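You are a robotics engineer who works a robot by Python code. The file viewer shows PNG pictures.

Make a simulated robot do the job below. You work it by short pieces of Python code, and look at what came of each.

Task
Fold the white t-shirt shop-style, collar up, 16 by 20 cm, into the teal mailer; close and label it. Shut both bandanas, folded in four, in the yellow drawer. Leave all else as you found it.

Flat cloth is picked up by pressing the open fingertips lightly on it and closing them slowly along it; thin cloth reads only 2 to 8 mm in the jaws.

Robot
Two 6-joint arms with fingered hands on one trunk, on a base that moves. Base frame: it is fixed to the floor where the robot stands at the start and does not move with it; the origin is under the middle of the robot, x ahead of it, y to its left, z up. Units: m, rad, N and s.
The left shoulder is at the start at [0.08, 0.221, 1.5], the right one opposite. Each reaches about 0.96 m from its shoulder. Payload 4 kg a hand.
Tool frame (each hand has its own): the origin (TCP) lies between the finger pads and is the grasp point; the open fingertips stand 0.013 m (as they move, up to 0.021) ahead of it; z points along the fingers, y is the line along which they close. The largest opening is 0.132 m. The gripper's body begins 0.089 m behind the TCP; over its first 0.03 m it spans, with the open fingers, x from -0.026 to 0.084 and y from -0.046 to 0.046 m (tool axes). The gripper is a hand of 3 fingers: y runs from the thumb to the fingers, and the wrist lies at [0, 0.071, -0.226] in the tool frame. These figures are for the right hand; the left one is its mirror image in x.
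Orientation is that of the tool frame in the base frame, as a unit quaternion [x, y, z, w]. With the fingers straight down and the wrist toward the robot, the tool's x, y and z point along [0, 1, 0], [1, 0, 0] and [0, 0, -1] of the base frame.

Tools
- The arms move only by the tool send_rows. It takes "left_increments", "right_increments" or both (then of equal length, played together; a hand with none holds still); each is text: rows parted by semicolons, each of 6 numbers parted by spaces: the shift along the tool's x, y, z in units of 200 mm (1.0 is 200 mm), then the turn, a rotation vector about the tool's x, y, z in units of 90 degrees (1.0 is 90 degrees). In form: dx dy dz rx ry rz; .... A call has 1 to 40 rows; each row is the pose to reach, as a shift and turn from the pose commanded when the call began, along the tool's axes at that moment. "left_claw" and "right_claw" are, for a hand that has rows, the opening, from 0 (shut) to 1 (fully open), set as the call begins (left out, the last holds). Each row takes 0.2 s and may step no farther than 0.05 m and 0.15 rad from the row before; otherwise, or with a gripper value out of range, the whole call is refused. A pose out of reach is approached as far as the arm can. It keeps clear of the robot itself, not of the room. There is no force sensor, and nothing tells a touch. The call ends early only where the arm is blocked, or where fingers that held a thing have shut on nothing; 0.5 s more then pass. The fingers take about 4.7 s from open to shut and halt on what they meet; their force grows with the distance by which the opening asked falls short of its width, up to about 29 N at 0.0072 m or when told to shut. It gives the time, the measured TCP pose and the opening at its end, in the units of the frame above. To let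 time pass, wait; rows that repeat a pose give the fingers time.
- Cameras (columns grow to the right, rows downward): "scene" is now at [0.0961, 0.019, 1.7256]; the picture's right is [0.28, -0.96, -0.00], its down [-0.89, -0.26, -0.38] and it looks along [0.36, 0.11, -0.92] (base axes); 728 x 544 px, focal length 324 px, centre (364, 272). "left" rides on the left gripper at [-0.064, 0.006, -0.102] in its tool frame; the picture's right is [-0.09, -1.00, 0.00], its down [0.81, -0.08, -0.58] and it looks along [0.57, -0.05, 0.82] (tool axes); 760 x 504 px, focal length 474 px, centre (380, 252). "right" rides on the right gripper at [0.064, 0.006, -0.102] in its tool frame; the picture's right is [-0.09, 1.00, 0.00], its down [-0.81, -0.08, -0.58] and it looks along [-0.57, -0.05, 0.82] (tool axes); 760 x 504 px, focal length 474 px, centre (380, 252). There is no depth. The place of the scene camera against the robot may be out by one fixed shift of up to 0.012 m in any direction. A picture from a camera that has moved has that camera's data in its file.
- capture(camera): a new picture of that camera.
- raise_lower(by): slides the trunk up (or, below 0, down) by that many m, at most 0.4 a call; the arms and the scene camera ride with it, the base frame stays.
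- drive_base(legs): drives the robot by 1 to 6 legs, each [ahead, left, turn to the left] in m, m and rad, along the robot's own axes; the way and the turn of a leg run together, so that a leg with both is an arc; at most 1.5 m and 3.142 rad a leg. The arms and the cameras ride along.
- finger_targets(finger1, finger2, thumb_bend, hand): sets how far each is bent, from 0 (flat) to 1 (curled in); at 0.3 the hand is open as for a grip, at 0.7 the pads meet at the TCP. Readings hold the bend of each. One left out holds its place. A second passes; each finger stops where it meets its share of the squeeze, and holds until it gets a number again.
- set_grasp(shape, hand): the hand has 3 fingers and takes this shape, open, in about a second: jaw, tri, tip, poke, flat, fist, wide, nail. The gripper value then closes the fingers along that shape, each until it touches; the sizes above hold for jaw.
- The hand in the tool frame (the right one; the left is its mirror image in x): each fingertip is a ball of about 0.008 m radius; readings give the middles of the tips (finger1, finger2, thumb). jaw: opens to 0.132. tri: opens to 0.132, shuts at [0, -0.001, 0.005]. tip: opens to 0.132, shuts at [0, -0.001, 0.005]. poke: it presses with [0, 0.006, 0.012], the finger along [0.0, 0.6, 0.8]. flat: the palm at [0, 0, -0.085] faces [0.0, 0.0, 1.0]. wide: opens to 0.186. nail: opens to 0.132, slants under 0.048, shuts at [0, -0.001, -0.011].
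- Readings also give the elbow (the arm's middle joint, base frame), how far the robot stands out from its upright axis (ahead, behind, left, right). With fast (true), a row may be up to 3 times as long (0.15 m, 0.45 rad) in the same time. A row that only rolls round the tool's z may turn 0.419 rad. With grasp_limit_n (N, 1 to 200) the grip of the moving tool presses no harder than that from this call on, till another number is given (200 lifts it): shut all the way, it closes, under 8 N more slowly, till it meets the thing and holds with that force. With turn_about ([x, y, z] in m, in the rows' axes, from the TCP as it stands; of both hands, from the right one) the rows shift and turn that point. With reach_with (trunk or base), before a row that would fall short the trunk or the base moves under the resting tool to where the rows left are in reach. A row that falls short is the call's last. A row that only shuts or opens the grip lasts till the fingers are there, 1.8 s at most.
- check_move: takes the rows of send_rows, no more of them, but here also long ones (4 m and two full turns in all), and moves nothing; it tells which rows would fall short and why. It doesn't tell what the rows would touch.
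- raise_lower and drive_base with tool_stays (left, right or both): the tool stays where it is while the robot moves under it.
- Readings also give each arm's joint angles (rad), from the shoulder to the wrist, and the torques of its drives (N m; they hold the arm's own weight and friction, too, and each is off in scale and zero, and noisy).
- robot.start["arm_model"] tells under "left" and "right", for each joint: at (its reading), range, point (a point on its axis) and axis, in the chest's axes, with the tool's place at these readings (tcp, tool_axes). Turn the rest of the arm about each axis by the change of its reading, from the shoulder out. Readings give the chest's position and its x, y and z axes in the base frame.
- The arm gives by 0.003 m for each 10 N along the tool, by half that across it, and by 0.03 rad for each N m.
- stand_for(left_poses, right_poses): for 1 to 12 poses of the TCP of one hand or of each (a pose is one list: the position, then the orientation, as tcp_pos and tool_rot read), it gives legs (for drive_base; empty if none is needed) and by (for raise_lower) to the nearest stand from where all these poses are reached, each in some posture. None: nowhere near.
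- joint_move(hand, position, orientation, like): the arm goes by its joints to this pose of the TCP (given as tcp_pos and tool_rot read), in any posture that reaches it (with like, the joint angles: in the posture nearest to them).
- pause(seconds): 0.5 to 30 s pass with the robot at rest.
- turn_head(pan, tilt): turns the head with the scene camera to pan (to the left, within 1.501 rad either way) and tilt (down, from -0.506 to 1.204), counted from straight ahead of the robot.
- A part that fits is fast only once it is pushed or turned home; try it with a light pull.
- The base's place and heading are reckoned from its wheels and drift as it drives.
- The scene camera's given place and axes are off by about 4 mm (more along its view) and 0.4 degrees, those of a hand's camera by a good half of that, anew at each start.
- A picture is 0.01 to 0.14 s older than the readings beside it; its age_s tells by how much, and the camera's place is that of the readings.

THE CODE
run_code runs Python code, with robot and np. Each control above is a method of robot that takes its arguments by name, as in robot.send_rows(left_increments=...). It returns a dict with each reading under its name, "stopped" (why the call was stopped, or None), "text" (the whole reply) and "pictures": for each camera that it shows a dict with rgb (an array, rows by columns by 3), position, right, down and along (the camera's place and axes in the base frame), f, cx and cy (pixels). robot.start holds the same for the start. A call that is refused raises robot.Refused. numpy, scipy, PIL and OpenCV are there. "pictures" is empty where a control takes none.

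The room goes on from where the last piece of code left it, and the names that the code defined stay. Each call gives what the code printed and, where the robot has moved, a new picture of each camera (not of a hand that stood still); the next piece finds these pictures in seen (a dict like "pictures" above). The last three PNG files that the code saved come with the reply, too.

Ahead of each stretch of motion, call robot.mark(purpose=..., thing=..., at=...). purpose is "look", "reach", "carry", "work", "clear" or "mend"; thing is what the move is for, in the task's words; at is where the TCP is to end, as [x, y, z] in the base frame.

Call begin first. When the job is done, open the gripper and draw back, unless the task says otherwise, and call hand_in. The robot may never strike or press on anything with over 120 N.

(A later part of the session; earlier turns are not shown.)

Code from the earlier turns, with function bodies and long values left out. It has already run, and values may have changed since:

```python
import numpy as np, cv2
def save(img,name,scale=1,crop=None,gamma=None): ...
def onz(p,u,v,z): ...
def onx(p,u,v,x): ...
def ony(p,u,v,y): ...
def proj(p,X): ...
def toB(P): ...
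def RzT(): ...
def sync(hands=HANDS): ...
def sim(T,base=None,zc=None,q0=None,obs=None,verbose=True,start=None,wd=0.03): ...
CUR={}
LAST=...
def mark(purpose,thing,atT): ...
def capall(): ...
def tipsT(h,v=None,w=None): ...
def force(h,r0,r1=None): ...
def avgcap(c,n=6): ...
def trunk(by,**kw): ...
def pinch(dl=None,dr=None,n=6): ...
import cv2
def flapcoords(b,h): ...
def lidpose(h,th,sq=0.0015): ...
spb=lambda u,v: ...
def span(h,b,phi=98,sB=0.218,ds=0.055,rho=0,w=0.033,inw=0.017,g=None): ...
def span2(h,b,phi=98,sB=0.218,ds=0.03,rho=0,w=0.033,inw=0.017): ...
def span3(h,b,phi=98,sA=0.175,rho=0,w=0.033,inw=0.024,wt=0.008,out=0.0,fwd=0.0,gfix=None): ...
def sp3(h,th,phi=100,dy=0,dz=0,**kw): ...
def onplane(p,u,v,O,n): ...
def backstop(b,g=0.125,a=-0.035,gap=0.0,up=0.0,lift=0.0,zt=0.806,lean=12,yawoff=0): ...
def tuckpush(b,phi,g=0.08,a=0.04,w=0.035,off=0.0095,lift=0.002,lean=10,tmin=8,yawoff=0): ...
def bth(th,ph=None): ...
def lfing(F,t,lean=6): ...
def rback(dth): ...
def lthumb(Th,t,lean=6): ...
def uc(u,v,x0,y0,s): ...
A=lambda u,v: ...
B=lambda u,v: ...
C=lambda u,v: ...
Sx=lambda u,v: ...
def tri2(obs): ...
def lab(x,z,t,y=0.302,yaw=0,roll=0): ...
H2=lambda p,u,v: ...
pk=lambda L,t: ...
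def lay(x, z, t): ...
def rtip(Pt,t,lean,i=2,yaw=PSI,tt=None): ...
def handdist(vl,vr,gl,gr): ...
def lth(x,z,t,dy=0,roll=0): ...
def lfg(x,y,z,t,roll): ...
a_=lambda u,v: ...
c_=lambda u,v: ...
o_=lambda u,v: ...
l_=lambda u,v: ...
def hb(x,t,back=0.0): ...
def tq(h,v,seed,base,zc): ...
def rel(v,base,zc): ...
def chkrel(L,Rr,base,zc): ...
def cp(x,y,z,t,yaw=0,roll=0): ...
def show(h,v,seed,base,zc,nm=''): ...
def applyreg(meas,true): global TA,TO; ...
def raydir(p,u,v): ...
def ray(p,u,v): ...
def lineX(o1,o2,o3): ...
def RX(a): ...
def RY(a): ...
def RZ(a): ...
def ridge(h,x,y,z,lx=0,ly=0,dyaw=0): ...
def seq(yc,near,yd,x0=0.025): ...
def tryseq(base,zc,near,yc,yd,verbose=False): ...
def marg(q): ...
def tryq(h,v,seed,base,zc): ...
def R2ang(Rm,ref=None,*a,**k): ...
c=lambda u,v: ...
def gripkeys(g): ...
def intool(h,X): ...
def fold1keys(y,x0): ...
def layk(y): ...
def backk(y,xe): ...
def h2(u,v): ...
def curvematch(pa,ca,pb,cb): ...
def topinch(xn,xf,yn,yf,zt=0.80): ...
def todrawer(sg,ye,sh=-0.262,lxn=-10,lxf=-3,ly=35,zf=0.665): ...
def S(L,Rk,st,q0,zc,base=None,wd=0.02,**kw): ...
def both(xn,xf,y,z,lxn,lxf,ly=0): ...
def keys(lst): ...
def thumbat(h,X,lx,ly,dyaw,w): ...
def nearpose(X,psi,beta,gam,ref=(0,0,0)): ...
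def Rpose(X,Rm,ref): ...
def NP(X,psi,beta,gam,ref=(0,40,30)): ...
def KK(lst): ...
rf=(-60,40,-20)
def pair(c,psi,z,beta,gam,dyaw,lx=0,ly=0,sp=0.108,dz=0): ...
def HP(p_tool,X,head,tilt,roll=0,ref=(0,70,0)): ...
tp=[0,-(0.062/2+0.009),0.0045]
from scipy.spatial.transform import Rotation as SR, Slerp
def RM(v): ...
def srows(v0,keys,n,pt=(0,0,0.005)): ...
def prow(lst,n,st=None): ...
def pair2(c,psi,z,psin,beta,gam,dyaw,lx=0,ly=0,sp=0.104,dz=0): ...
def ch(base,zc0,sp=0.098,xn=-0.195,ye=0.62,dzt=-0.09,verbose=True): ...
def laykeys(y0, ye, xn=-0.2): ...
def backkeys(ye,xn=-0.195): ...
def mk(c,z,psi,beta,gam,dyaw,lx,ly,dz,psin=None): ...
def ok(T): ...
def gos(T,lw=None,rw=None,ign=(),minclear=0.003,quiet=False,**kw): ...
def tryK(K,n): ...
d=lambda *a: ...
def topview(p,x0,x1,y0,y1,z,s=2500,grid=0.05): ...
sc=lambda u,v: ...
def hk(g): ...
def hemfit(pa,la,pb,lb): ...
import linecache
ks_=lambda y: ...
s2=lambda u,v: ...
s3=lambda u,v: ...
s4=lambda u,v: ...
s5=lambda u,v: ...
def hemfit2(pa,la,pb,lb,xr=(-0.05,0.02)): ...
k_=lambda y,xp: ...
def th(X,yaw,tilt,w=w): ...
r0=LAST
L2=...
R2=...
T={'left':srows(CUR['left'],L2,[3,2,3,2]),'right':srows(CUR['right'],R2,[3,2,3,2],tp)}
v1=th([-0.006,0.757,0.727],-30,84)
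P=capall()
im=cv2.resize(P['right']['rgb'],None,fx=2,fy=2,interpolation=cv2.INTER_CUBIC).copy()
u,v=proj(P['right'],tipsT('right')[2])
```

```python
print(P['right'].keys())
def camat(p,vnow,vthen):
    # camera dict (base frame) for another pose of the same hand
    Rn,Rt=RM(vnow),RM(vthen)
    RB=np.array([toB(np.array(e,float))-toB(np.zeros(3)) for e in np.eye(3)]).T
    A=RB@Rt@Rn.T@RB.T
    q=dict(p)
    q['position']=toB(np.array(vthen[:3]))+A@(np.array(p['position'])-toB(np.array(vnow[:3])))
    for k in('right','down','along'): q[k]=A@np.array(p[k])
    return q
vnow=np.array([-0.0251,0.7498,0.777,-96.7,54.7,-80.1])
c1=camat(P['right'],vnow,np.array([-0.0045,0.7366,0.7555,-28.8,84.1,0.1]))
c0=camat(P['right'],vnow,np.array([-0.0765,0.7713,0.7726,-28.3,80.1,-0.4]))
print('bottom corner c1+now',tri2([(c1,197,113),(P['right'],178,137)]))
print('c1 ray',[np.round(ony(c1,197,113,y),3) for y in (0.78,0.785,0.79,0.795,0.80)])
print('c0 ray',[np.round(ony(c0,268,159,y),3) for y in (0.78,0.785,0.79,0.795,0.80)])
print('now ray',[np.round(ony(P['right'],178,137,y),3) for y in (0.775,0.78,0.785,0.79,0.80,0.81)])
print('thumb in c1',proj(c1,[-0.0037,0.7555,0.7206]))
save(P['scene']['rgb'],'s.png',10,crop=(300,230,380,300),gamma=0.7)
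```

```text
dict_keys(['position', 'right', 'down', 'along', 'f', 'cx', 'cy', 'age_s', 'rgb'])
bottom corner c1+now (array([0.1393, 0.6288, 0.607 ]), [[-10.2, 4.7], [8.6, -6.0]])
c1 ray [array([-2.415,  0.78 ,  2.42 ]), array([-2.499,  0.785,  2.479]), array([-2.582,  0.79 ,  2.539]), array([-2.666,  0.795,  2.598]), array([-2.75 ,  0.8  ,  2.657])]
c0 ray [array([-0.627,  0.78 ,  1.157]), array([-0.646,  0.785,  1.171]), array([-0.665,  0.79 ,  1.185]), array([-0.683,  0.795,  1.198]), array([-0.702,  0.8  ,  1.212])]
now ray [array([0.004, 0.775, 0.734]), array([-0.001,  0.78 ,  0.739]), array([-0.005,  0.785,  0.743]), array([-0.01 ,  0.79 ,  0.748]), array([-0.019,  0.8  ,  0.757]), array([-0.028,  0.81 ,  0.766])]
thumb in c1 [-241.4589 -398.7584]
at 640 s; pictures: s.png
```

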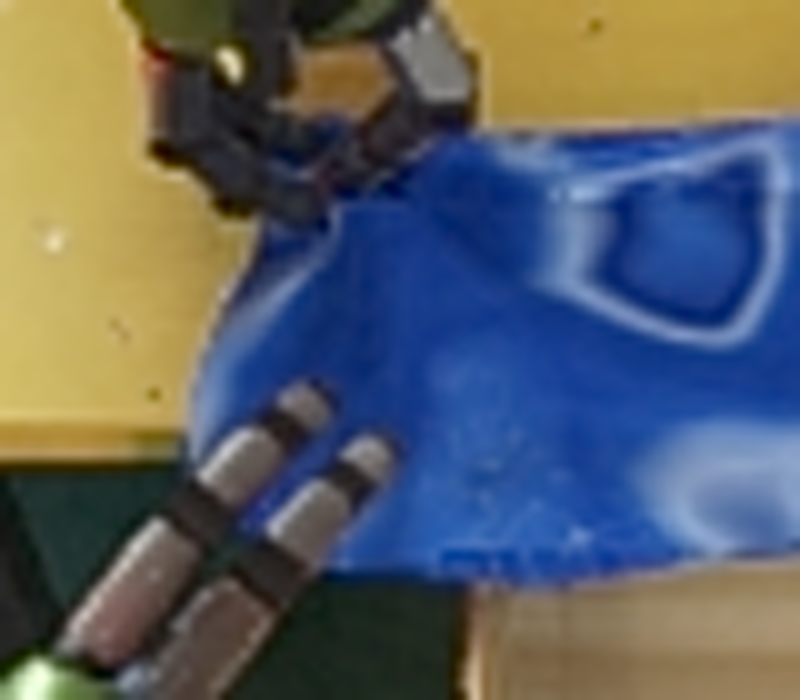

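```python
print(P['right']['position'])
def camat(p,vnow,vthen):
    A=RM(vthen)@RM(vnow).T
    q=dict(p)
    q['position']=np.array(vthen[:3])+A@(np.array(p['position'])-np.array(vnow[:3]))
    for k in('right','down','along'): q[k]=A@np.array(p[k])
    return q
c1=camat(P['right'],vnow,np.array([-0.0045,0.7366,0.7555,-28.8,84.1,0.1]))
c0=camat(P['right'],vnow,np.array([-0.0765,0.7713,0.7726,-28.3,80.1,-0.4]))
print('thumb in c1',proj(c1,[-0.0037,0.7555,0.7206]), c1['position'],c0['position'])
print('bottom corner c1+now',tri2([(c1,197,113),(P['right'],178,137)]))
for nm,c,uv in (('c1',c1,(197,113)),('c0',c0,(268,159)),('c1 top',c1,(228,130)),('c0 top',c0,(255,200))):
    print(nm,[np.round(onx(c,*uv,x),3) for x in (-0.03,-0.02,-0.01,0.0,0.01)])
```

```text
[-0.0697  0.8561  0.8084]
thumb in c1 [236.891  239.0445] [-0.1003  0.7911  0.8015] [-0.1689  0.8266  0.8242]
bottom corner c1+now (array([-0.0055,  0.7849,  0.7412]), [[7.7, -3.2], [-6.9, 4.2]])
c1 [array([-0.03 ,  0.787,  0.755]), array([-0.02 ,  0.786,  0.749]), array([-0.01 ,  0.786,  0.742]), array([-0.   ,  0.785,  0.736]), array([0.01 , 0.784, 0.729])]
c0 [array([-0.03 ,  0.791,  0.728]), array([-0.02 ,  0.789,  0.721]), array([-0.01 ,  0.786,  0.715]), array([0.   , 0.783, 0.708]), array([0.01 , 0.781, 0.701])]
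c1 top [array([-0.03 ,  0.782,  0.758]), array([-0.02 ,  0.781,  0.751]), array([-0.01 ,  0.779,  0.745]), array([0.   , 0.778, 0.739]), array([0.01 , 0.777, 0.732])]
c0 top [array([-0.03 ,  0.781,  0.712]), array([-0.02 ,  0.777,  0.704]), array([-0.01 ,  0.774,  0.696]), array([-0.   ,  0.771,  0.688]), array([0.01 , 0.767, 0.679])]
at 640 s; pictures: none, as the robot has not moved
```

```python
for nm,c,uv in (('c1',c1,(229,149)),('now',P['right'],(220,159))):
    print(nm,[np.round(onx(c,*uv,x),3) for x in (-0.02,-0.013,-0.006,0.0)])
print('fold corner now',np.round(onz(P['left'],322,100,0.768),4))
for X in ([-0.005,0.765,0.735],[-0.005,0.757,0.73],[-0.005,0.75,0.727],[-0.005,0.74,0.724],[-0.008,0.73,0.72]):
    print(X,proj(P['right'],X))
save(P['right']['rgb'],'r.png',5,crop=(150,90,350,340),gamma=0.6)
```

```text
c1 [array([-0.02 ,  0.778,  0.749]), array([-0.013,  0.777,  0.744]), array([-0.006,  0.776,  0.739]), array([0.   , 0.775, 0.735])]
now [array([-0.02 ,  0.792,  0.76 ]), array([-0.013,  0.783,  0.753]), array([-0.006,  0.775,  0.746]), array([0.   , 0.767, 0.74 ])]
fold corner now [0.1185 0.7664 0.768 ]
[-0.005, 0.765, 0.735] [207.6434 184.1969]
[-0.005, 0.757, 0.73] [211.7212 200.7202]
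[-0.005, 0.75, 0.727] [218.7704 212.3996]
[-0.005, 0.74, 0.724] [231.1129 226.2161]
[-0.008, 0.73, 0.72] [239.5304 247.2579]
at 640 s; pictures: r.png
```

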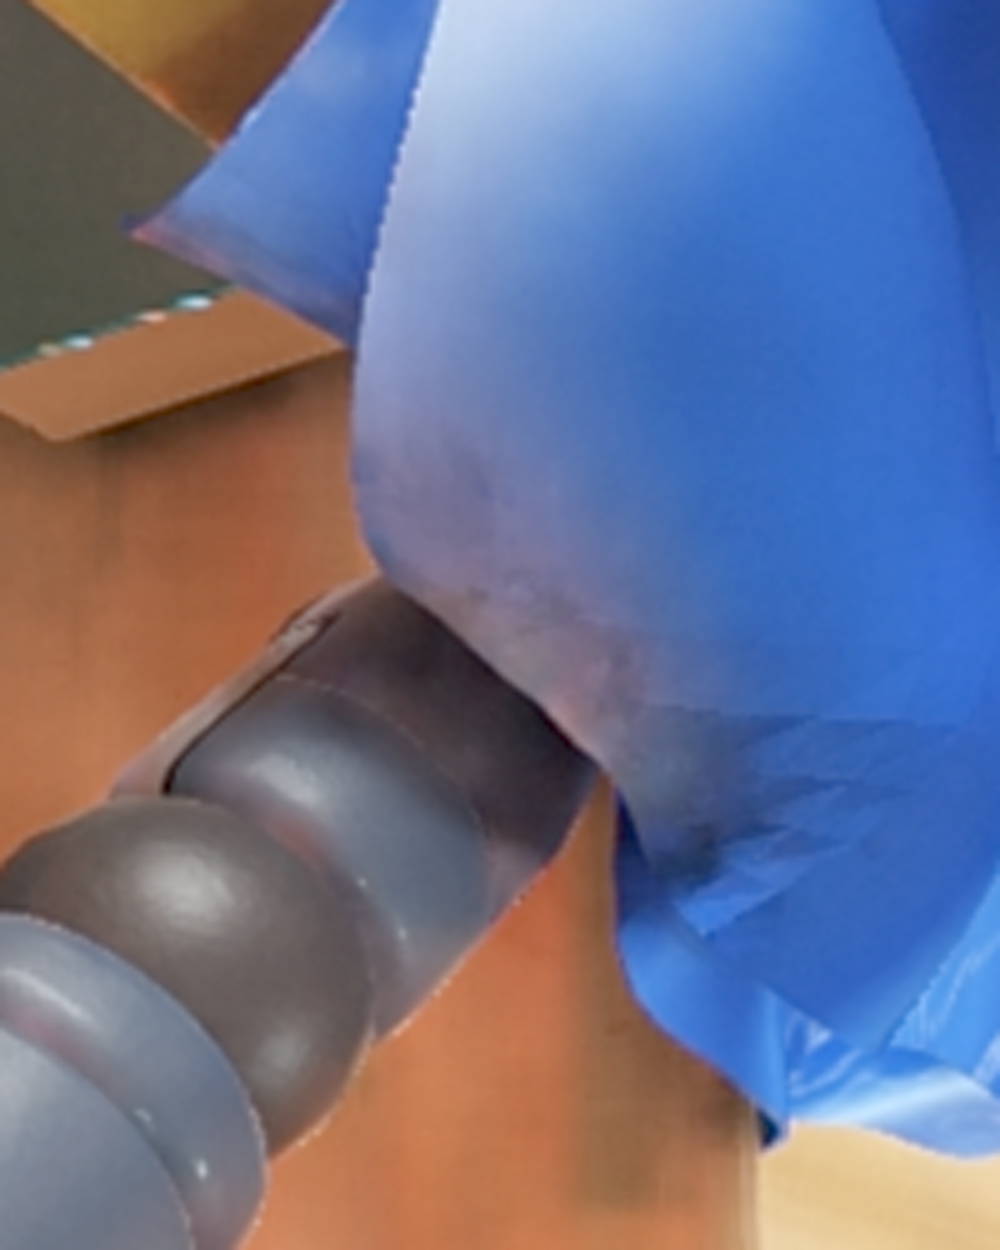

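```python
tt=tipsT('right')[2]
print(proj(P['left'],tt),proj(P['left'],tt+[0,0,0.008]))
sil=[(262,385),(280,405),(300,428),(332,457),(365,447),(400,425)]
lineR=[(222,160),(221,190),(226,204),(245,222),(270,241),(278,262),(300,285),(320,298)]
for uv in sil:
    best=None
    for z in np.arange(0.72,0.79,0.0005):
        X=onz(P['left'],*uv,z); q=np.array(proj(P['right'],X))
        dmin=min(np.linalg.norm(q-(np.array(a)+t*(np.array(b)-np.array(a)))) for a,b in zip(lineR[:-1],lineR[1:]) for t in np.linspace(0,1,20))
        if best is None or dmin<best[0]: best=(dmin,X,q)
    print(uv,np.round(best[1],4),round(best[0],1),np.round(best[2]))
```

```text
[340.9664 383.4467] [339.8023 397.9999]
(262, 385) [-0.0088  0.7903  0.75  ] 47.0 [186. 130.]
(280, 405) [-0.0181  0.7827  0.7525] 0.9 [220. 182.]
(300, 428) [-0.0278  0.7737  0.7565] 0.7 [262. 234.]
(332, 457) [-0.0396  0.7591  0.762 ] 1.6 [320. 296.]
(365, 447) [-0.0371  0.7448  0.758 ] 10.0 [330. 301.]
(400, 425) [-0.0318  0.7295  0.7495] 5.0 [325. 299.]
at 640 s; pictures: none, as the robot has not moved
```

```python
pinch(None,[0.007,0.001,-0.004],n=9)
P=capall()
save(P['right']['rgb'],'r.png',2,gamma=0.7)
save(P['left']['rgb'],'l.png',2,crop=(150,150,650,504),gamma=0.7)
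print(np.round(tipsT('right'),4))
```

```text
left T [0.0882 0.7527 0.7751] [89.9  0.2 -0. ] err mm [ 1.2 -0.3  1.3] w 0.0 bend [0.71, 0.72, 0.69]
right T [-0.0184  0.7501  0.7736] [-96.6  54.7 -79.9] err mm [-0.1 -0.6  0.7] w 0.0 bend [0.7, 0.71, 0.7]
t 646.2 base T [-0.529   0.6613] 0.0017 chest z 1.3874
right gap mm [11.5  8.4]
[[-0.0065  0.7537  0.7824]
 [-0.0216  0.7375  0.7736]
 [-0.0142  0.7497  0.7688]]
at 646 s; pictures: scene, right, r.png, l.png
```

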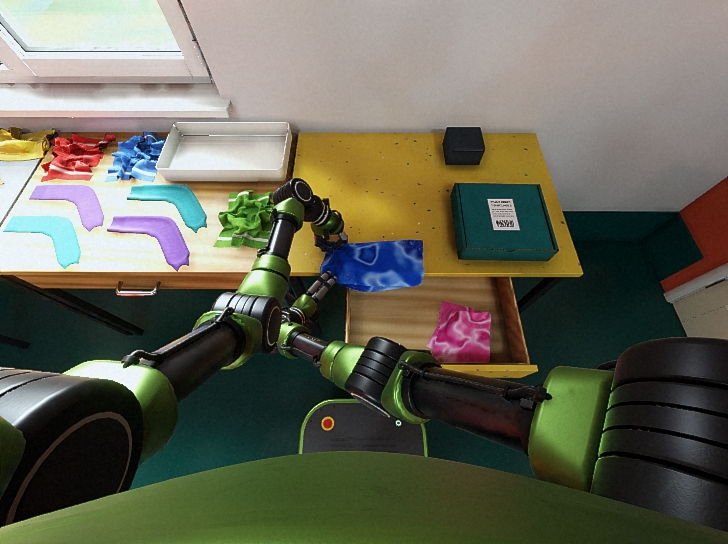

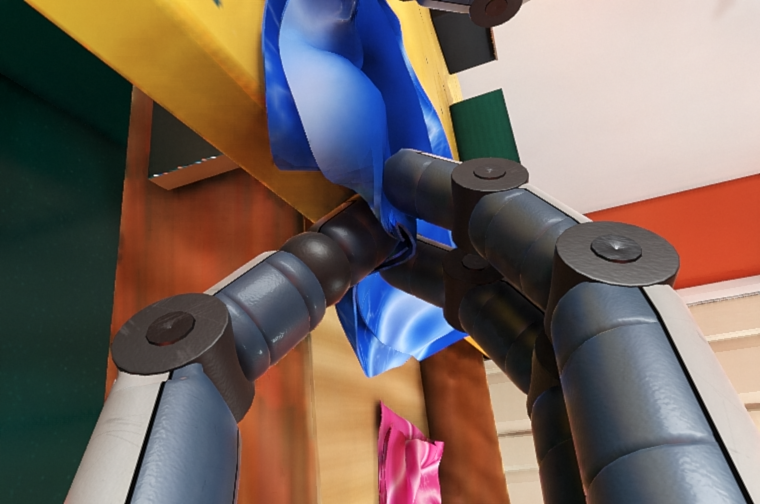

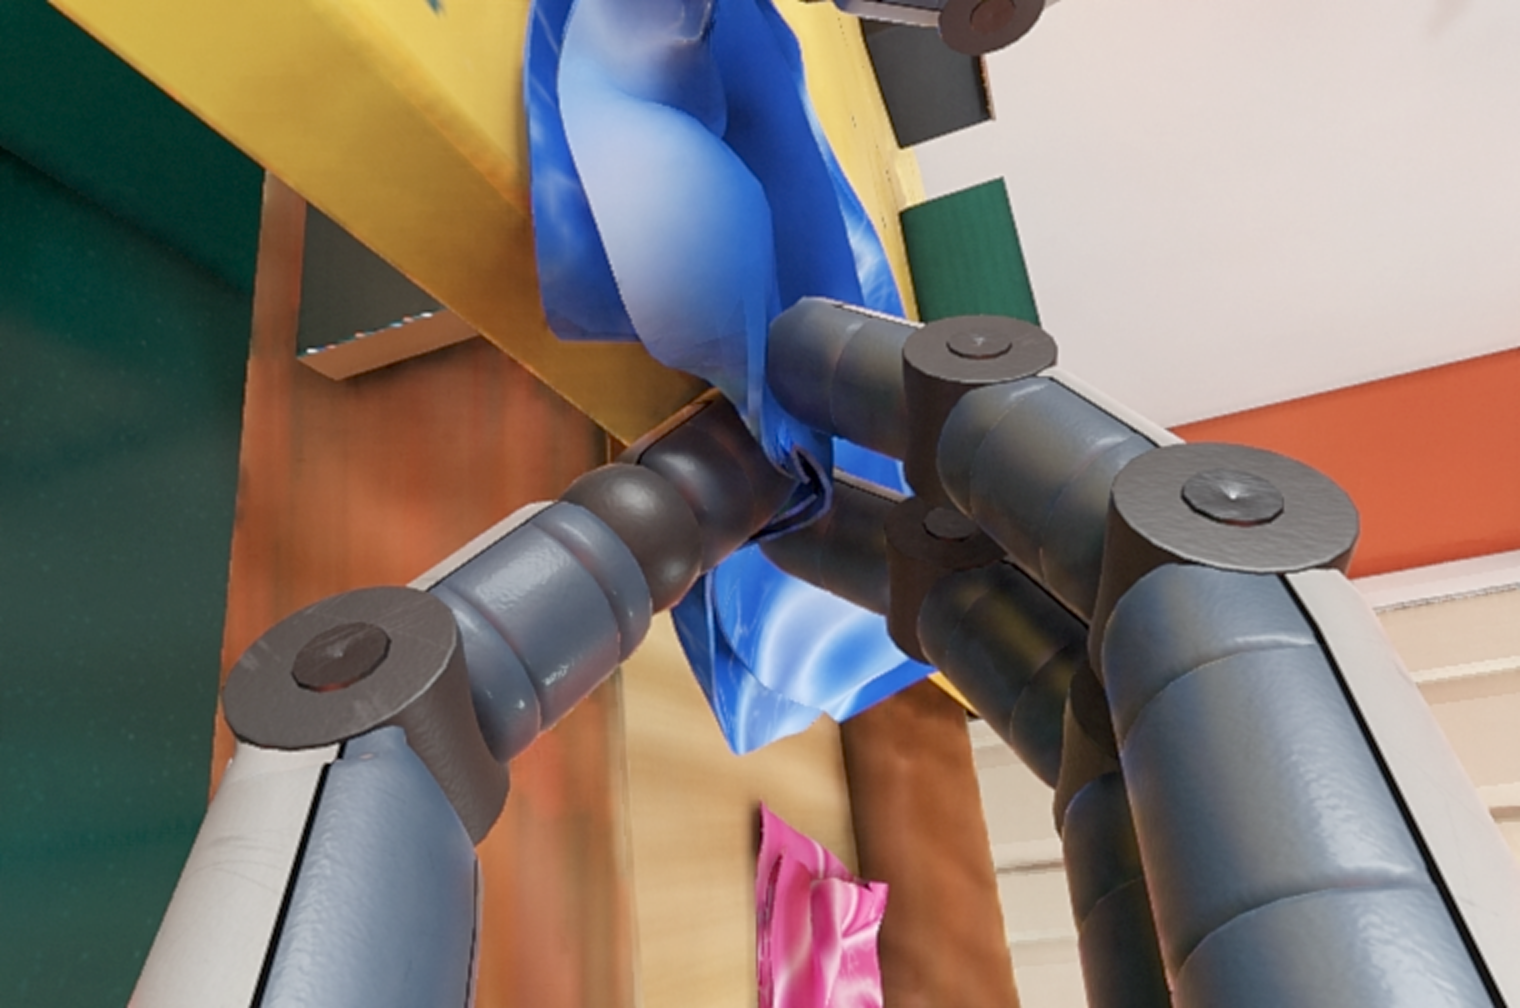

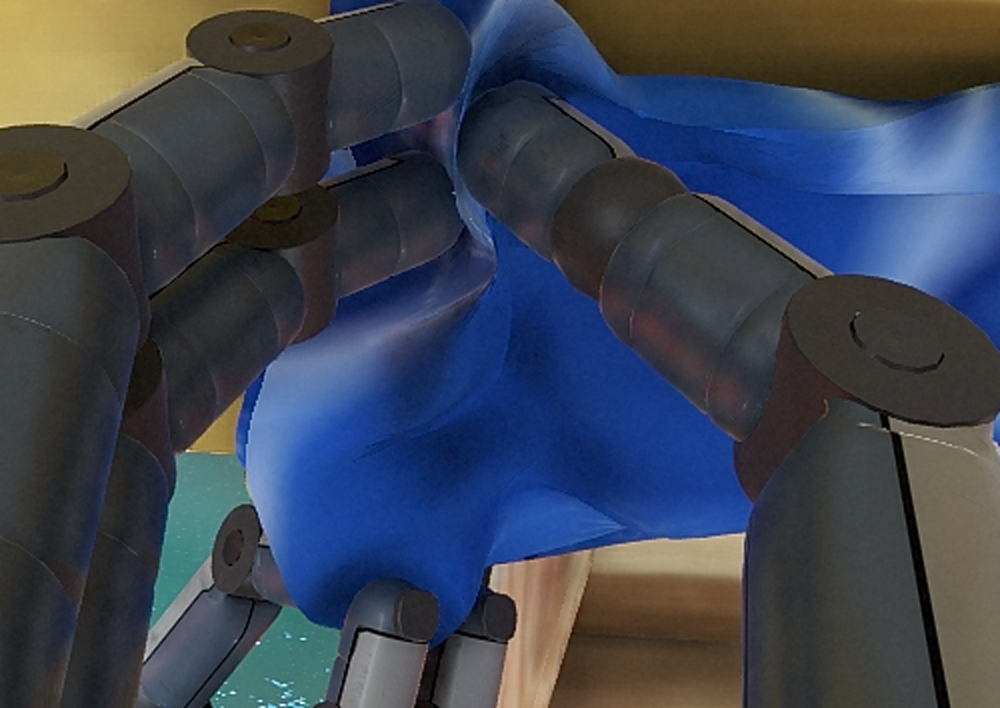

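```python
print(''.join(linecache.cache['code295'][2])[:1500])
from scipy.optimize import least_squares
def np_params(v):
    R0=RM(v)
    f=lambda a:SR.from_matrix(nearpose(0,*a).T@R0).as_rotvec()
    return least_squares(f,[0,10,40]).x
print('near params',np_params(CUR['right']), rf)
pp=lambda h:CUR[h][:3]+RM(CUR[h])@np.array([0,0,0.005])
print(pp('left'),pp('right'))
lst=[pair2((-0.012,0.742),2,0.795,8,20,36,0,-1,0,sp=0.105,dz=-0.002),pair2((-0.01,0.72),2,0.825,16,45,36,2,-2,0,sp=0.110,dz=-0.004),pair2((-0.002,0.685),3,0.875,18,75,38,3,-4,0,sp=0.114,dz=-0.006),pair2((0.01,0.635),3,0.945,6,89,47,4,-8,0,sp=0.116,dz=-0.008)]
T=prow(lst,[3,4,5,5]); sim(T,wd=0); print(ok(T))
```

```text
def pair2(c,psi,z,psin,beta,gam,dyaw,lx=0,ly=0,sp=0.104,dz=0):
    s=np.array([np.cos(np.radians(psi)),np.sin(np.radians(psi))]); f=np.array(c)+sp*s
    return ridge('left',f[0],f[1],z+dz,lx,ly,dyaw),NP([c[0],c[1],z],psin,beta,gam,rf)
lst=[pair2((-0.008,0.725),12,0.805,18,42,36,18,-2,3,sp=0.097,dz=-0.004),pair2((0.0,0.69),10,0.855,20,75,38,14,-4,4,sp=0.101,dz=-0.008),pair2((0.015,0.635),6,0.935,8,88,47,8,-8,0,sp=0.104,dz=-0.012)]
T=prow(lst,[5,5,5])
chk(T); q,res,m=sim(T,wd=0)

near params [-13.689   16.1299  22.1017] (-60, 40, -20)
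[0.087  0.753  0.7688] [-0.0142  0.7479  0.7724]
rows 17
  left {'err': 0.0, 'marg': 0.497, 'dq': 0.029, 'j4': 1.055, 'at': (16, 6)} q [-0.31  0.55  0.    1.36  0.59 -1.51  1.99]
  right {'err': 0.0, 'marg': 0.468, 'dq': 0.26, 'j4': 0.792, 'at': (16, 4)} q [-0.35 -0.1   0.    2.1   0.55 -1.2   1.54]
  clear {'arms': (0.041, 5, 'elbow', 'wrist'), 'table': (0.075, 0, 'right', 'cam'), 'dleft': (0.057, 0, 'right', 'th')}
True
at 646 s; pictures: scene
```

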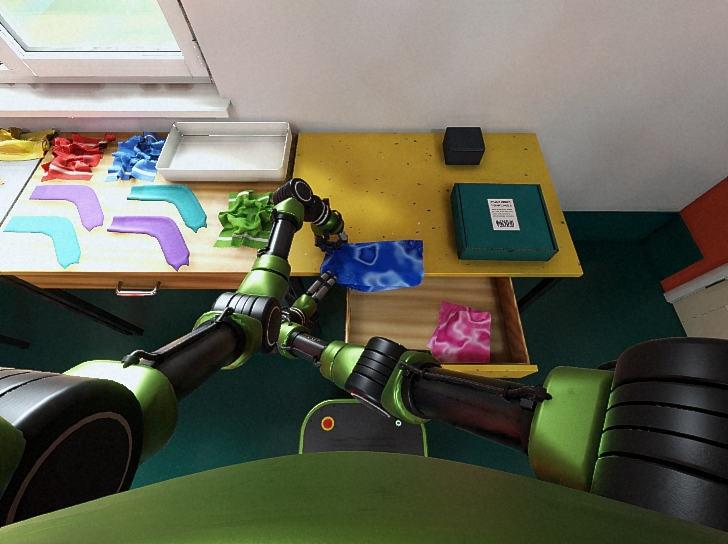

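```python
mark('carry','blue bandana',[0.01,0.635,0.945])
Tall=T
gos({h:Tall[h][:8] for h in Tall},ign=('table',),quiet=True)
P=capall()
save(P['right']['rgb'],'r.png',2,gamma=0.7)
save(P['left']['rgb'],'l.png',2,gamma=0.6)
```

```text
left T [0.1016 0.7174 0.8349] [92.   2.5 -0.1] err mm [-0.5  0.1 -0.7] w 0.0 bend [0.72, 0.72, 0.69]
right T [-0.0126  0.7134  0.838 ] [-62.5  61.2 -15.6] err mm [ 0.2 -0.3  0.7] w 0.0 bend [0.7, 0.72, 0.7]
t 649.2 base T [-0.529   0.6613] 0.0017 chest z 1.3874
at 649 s; pictures: scene, right, left, r.png, l.png
```

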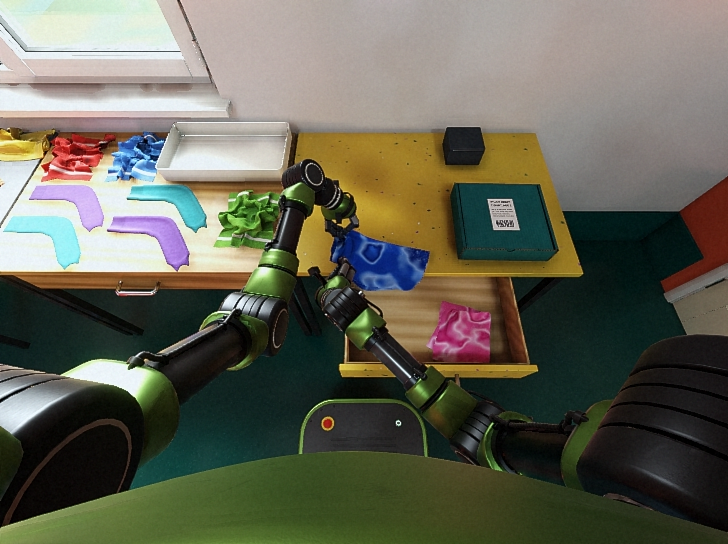

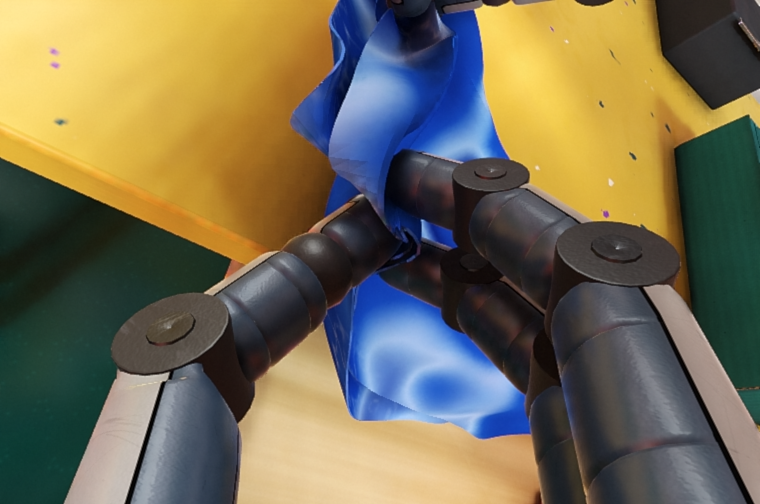

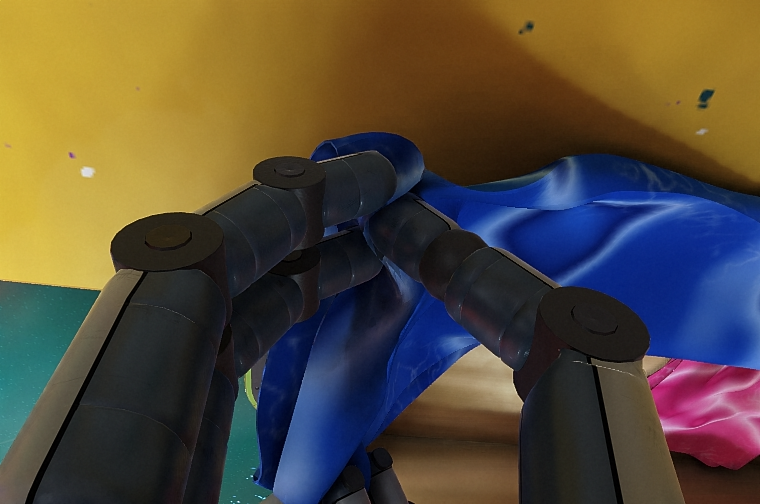

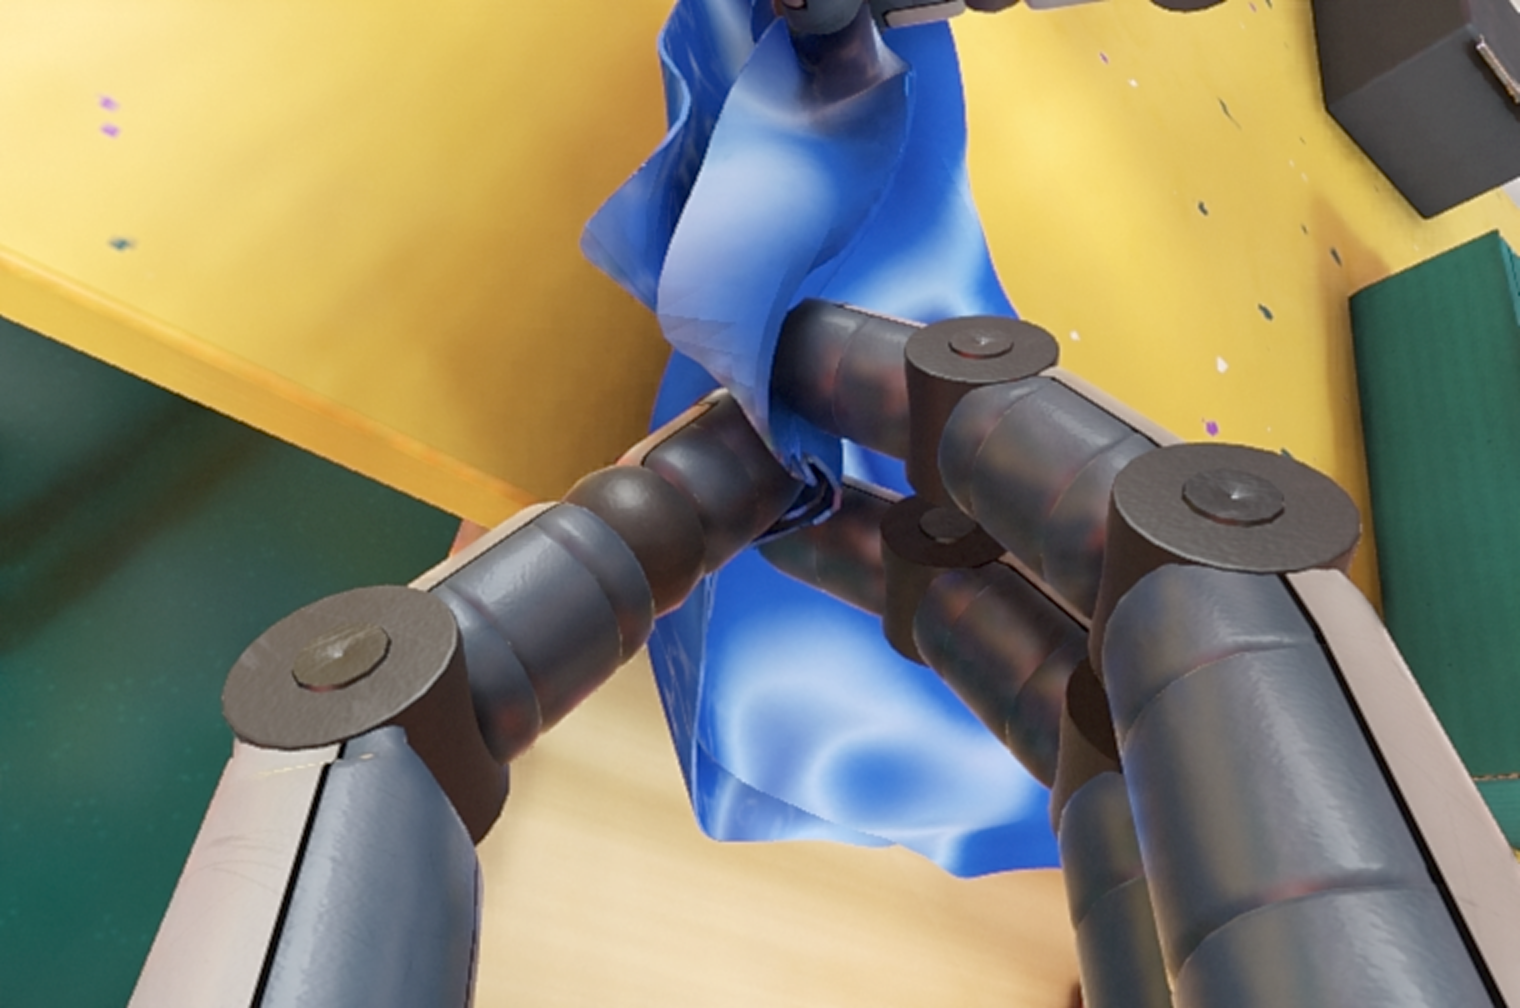

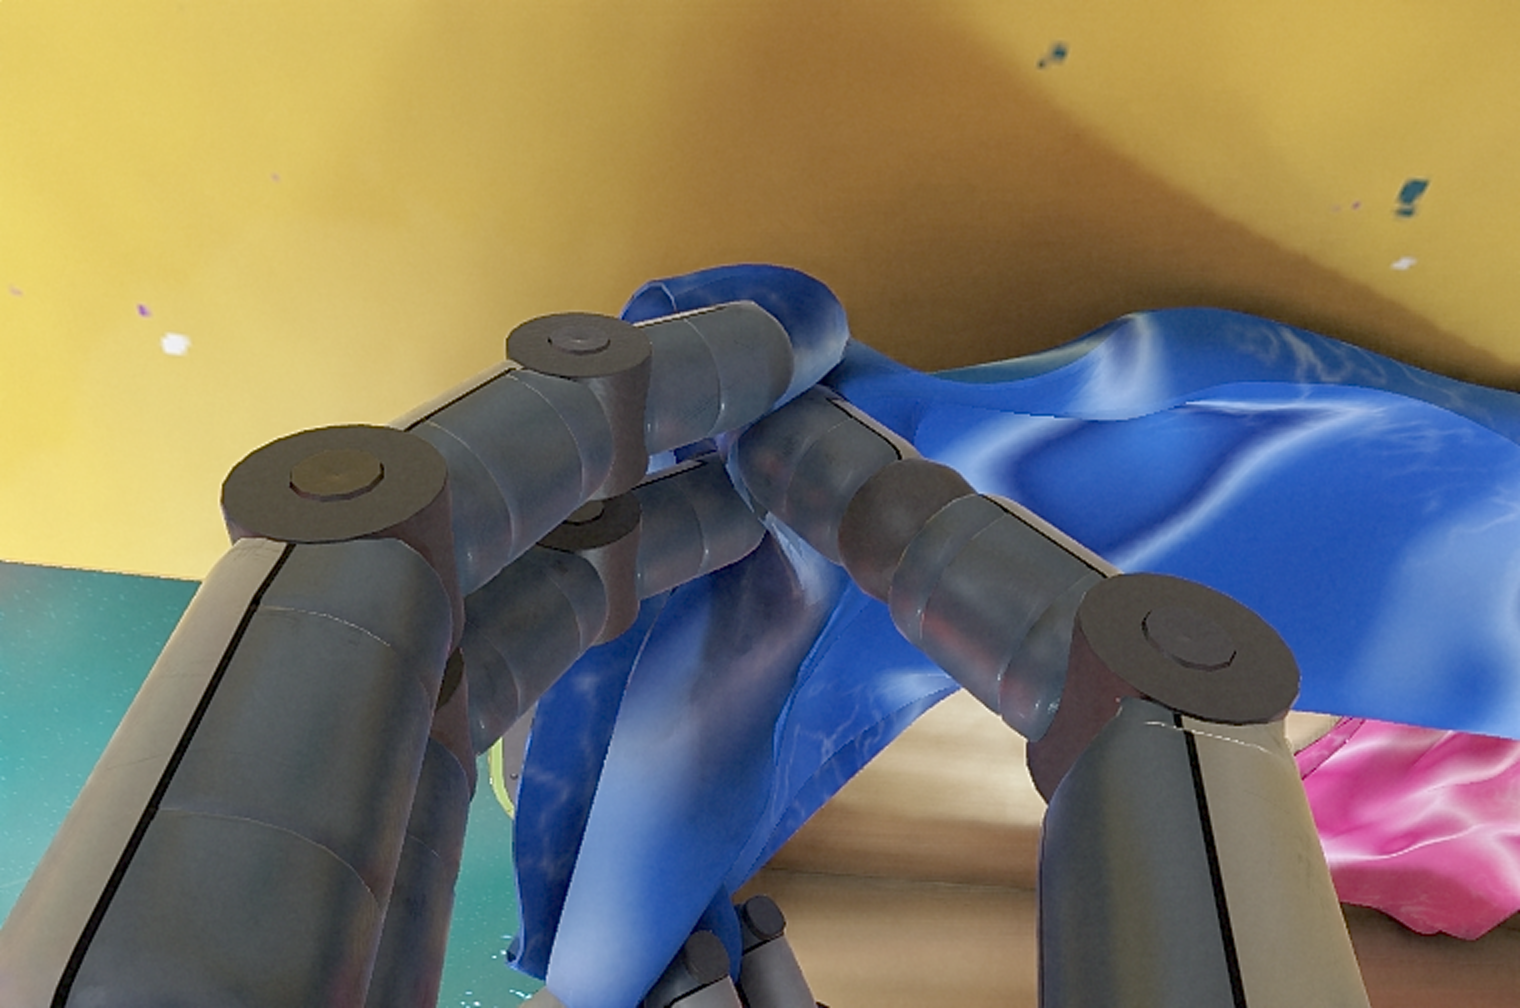

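```python
gos({h:Tall[h][8:] for h in Tall},ign=('table',),quiet=True)
P1=capall()
save(P1['scene']['rgb'],'s1.png',5,crop=(290,190,470,330))
mark('carry','blue bandana',[0.01,0.635,1.09])
trunk(0.14); sync()
P=capall(); P['scene']=avgcap('scene',4)
save(P['scene']['rgb'],'s.png',5,crop=(290,190,470,330))
```

```text
left T [0.1245 0.6404 0.9416] [94.   7.9  0.6] err mm [-0.6 -0.6 -0.4] w 0.0 bend [0.73, 0.72, 0.69]
right T [0.0065 0.6343 0.9491] [-81.7  42.9   4.7] err mm [-0.1 -0.5  0.4] w 0.0 bend [0.7, 0.72, 0.7]
t 652.0 base T [-0.529   0.6613] 0.0017 chest z 1.3873
left T [0.1242 0.6408 1.0808] [94.   7.9  0.6] err mm [0. 0. 0.] w 0.0 bend [0.73, 0.72, 0.69]
right T [0.0065 0.6343 1.0879] [-81.6  42.9   4.6] err mm [0. 0. 0.] w 0.0 bend [0.7, 0.72, 0.7]
t 654.5 base T [-0.529   0.6613] 0.0017 chest z 1.5276
at 656 s; pictures: scene, right, left, s1.png, s.png
```

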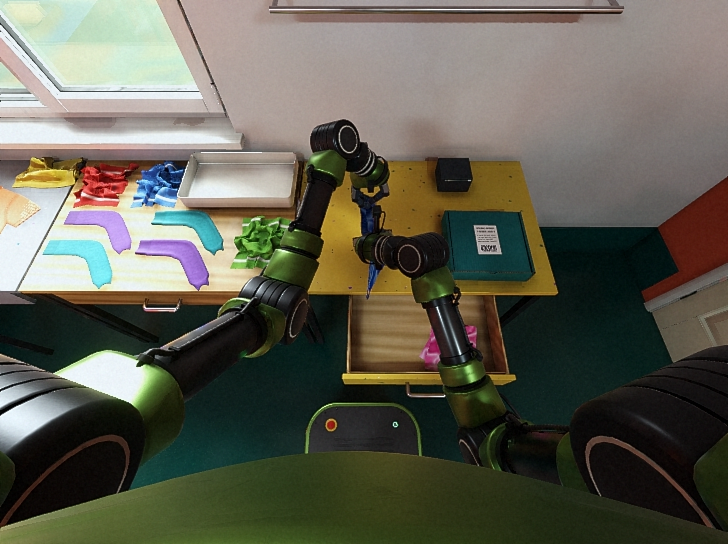

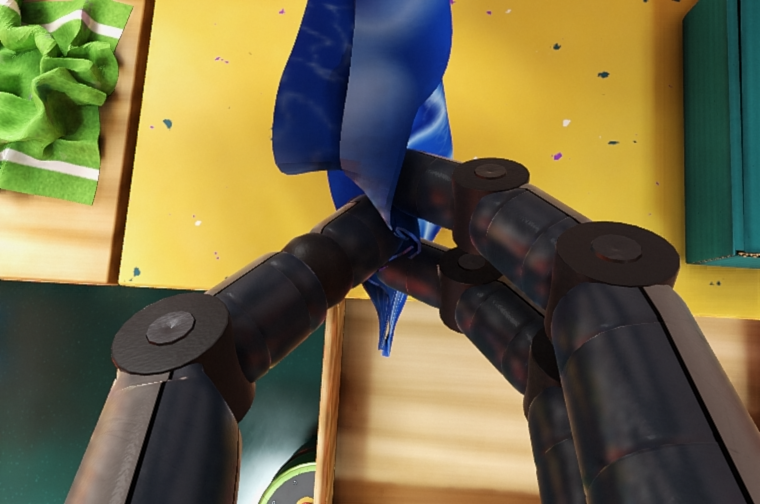

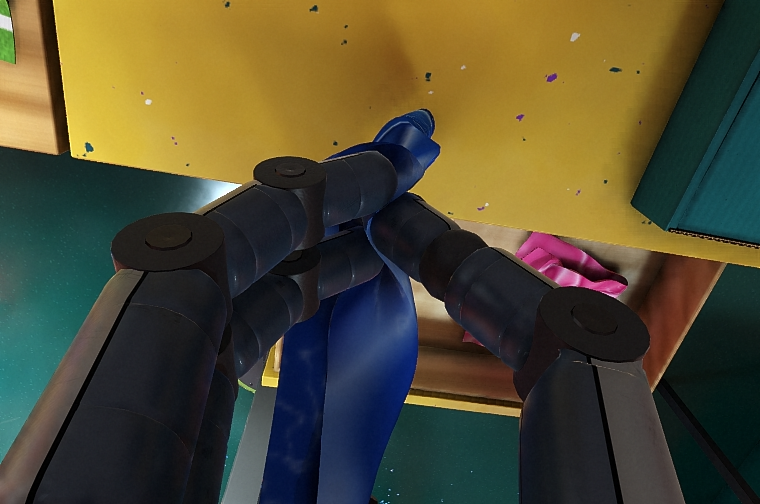

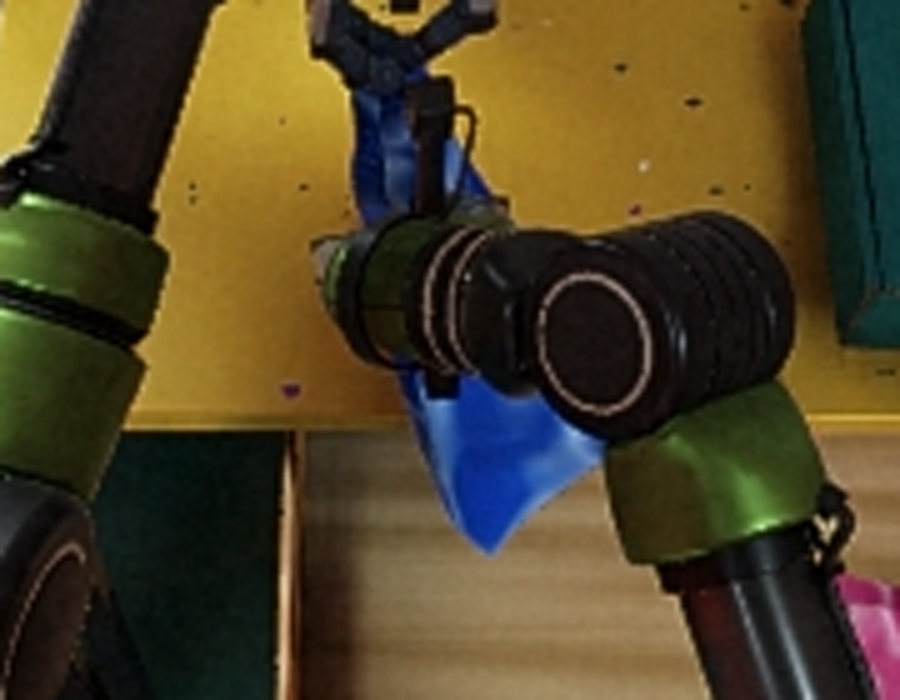

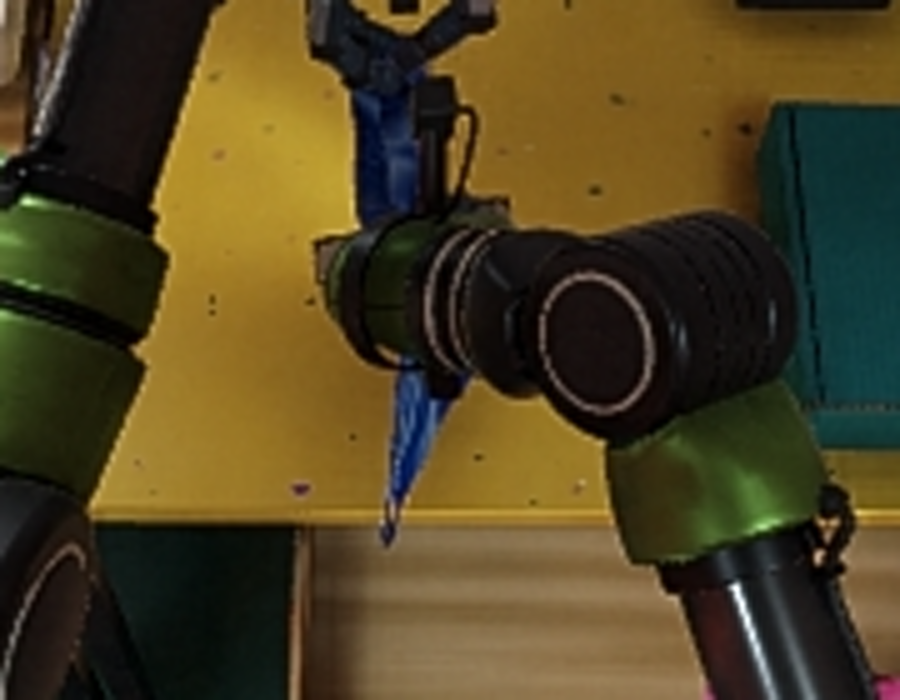

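```python
s6=lambda u,v:(290+(u+0.5)/5-0.5,190+(v+0.5)/5-0.5)
print('near tail',tri2([(P['right'],386,355),(P['scene'],*s6(387,543))]))
print('far tail',[np.round(onz(P['left'],428,111,z),3) for z in (0.77,0.785,0.80)])
for X in ([0.135,0.60,0.785],[0.13,0.61,0.785]): print(proj(P['right'],X),(np.array(proj(P['scene'],X))-[290,190])*5)
print('R silhouettes',[np.round(onz(P['right'],*uv,0.79),3) for uv in [(443,85),(452,140),(435,235),(408,295)]],[np.round(onz(P['right'],*uv,0.85),3) for uv in [(328,175),(335,205),(365,285)]])
print(pp('left'),pp('right'))
save(P['right']['rgb'],'r.png',3,crop=(250,0,520,380),gamma=0.6)
save(P['left']['rgb'],'l.png',3,crop=(250,80,520,400),gamma=0.6)
```

```text
near tail (array([-0.0426,  0.6417,  0.8207]), [[-1.1, -0.1], [0.9, 0.1]])
far tail [array([0.104, 0.587, 0.77 ]), array([0.106, 0.589, 0.785]), array([0.109, 0.592, 0.8  ])]
[439.7574 157.0443] [445.9646 321.9947]
[428.6776 161.9962] [431.6634 328.3832]
R silhouettes [array([0.203, 0.599, 0.79 ]), array([0.15, 0.59, 0.79]), array([0.061, 0.603, 0.79 ]), array([0.007, 0.625, 0.79 ])] [array([0.095, 0.691, 0.85 ]), array([0.071, 0.684, 0.85 ]), array([0.01 , 0.658, 0.85 ])]
[0.1249 0.6408 1.0758] [0.0099 0.6345 1.0843]
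at 656 s; pictures: r.png, l.png
```

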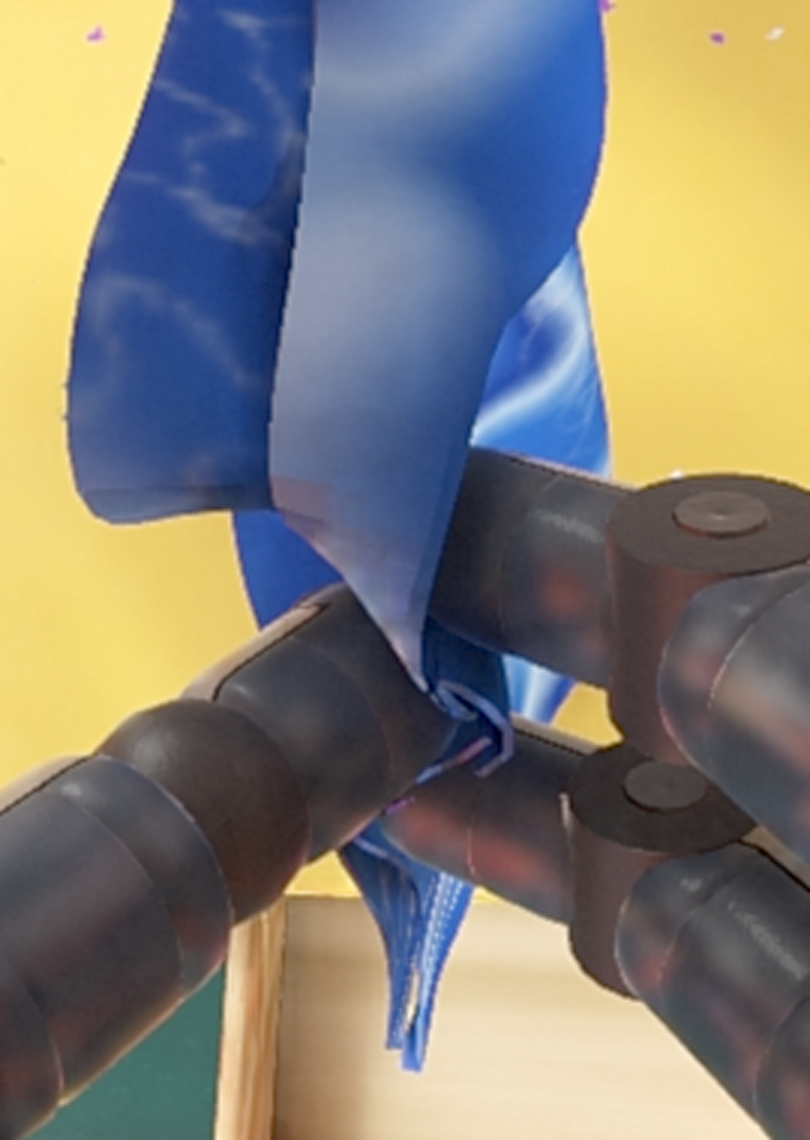

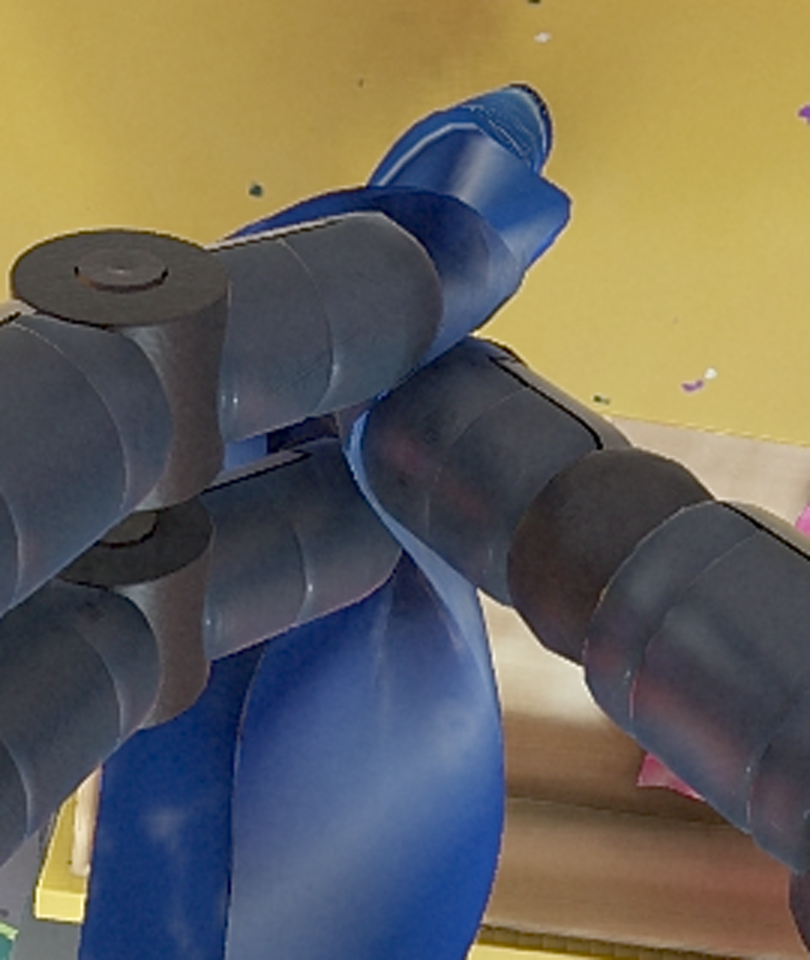

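```python
sp=0.116
base=np.array([-0.529,0.591,0.0])
st={h:CUR[h].copy() for h in CUR}
for h in st: st[h][1]-=0.07
xn=-0.202
CAR=[mk((-0.10,0.60),1.07,9,90,49,17,-11,0,0.004,7),mk((xn,0.63),1.045,15,90,51,30,-14,0,0.012,8)]
T=prow(CAR,[5,5],st); q,res,m=sim(T,base=base,start=st,wd=0,zc=1.5276); chkrel(T['left'],T['right'],base,1.5276)
st2={h:T[h][-1].copy() for h in T}
for h in st2: st2[h][2]-=0.10
LAY=[mk((xn,0.615),0.912,15,94,53,30,-13,-2,0.012,8),mk((xn,0.56),0.868,12,99,57,26,-10,-5,0.012,6),mk((xn,0.50),0.825,8,100,62,20,-8,-6,0.012,4),mk((xn-0.003,0.468),0.78,3,95,66,14,-6,-3,0.012,2)]
BACK=[mk((xn-0.004,0.49),0.755,-1,86,70,8,-3,4,0.010,-1),mk((xn-0.003,0.525),0.728,-2,75,75,3,0,14,0.007,-3),mk((xn-0.002,0.565),0.695,-2,65,79,0,0,24,0.003,-4),mk((xn-0.002,0.585),0.671,-2,59,81,0,0,30,0.0,-4)]
T2=prow(LAY+BACK,[2,3,3,3,2,3,3,3],st2); sim(T2,base=base,start=st2,q0=q,wd=0.0,zc=1.4276); chkrel(T2['left'],T2['right'],base,1.4276)
```

```text
rows 10
  left {'err': 0.0, 'marg': 0.337, 'dq': 0.124, 'j4': 1.492, 'at': (9, 4)} q [-0.41 -0.15  0.    2.23  0.24 -1.38  2.45]
  right {'err': 0.0, 'marg': 0.263, 'dq': 0.104, 'j4': 2.135, 'at': (9, 4)} q [-0.99 -0.47  0.    2.3   0.08 -0.9   2.15]
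  clear {'arms': (0.049, 9, 'neck', 'cam')}
every row is in reach
left fingertips at the last pose, as now bent (base frame): [[0.147, 0.585, 1.062], [0.128, 0.571, 1.056], [0.144, 0.57, 1.06]]
right fingertips at the last pose, as now bent (base frame): [[0.044, 0.526, 1.053], [0.024, 0.525, 1.039], [0.031, 0.534, 1.047]]
rows 22
  left {'err': 0.0, 'marg': 0.387, 'dq': 0.162, 'j4': 0.778, 'at': (0, 4)} q [-0.15  0.18  0.    0.78  1.36 -1.26  1.02]
  right {'err': 0.0, 'marg': 0.293, 'dq': 0.239, 'j4': 1.249, 'at': (0, 4)} q [-0.92 -0.01  0.    1.25 -0.01 -1.04  2.47]
  clear {'arms': (0.015, 21, 'palm', 'cam'), 'table': (0.005, 21, 'left', 'cam'), 'dfront': (0.009, 21, 'right', 'palm'), 'handle': (0.06, 17, 'right', 'f'), 'dleft': (0.026, 21, 'right', 'palm'), 'dfloor': (0.015, 21, 'left', 'f')}
every row is in reach
left fingertips at the last pose, as now bent (base frame): [[0.164, 0.501, 0.772], [0.14, 0.499, 0.771], [0.153, 0.491, 0.778]]
right fingertips at the last pose, as now bent (base frame): [[0.049, 0.482, 0.777], [0.025, 0.482, 0.772], [0.036, 0.49, 0.771]]
at 656 s; pictures: scene
```

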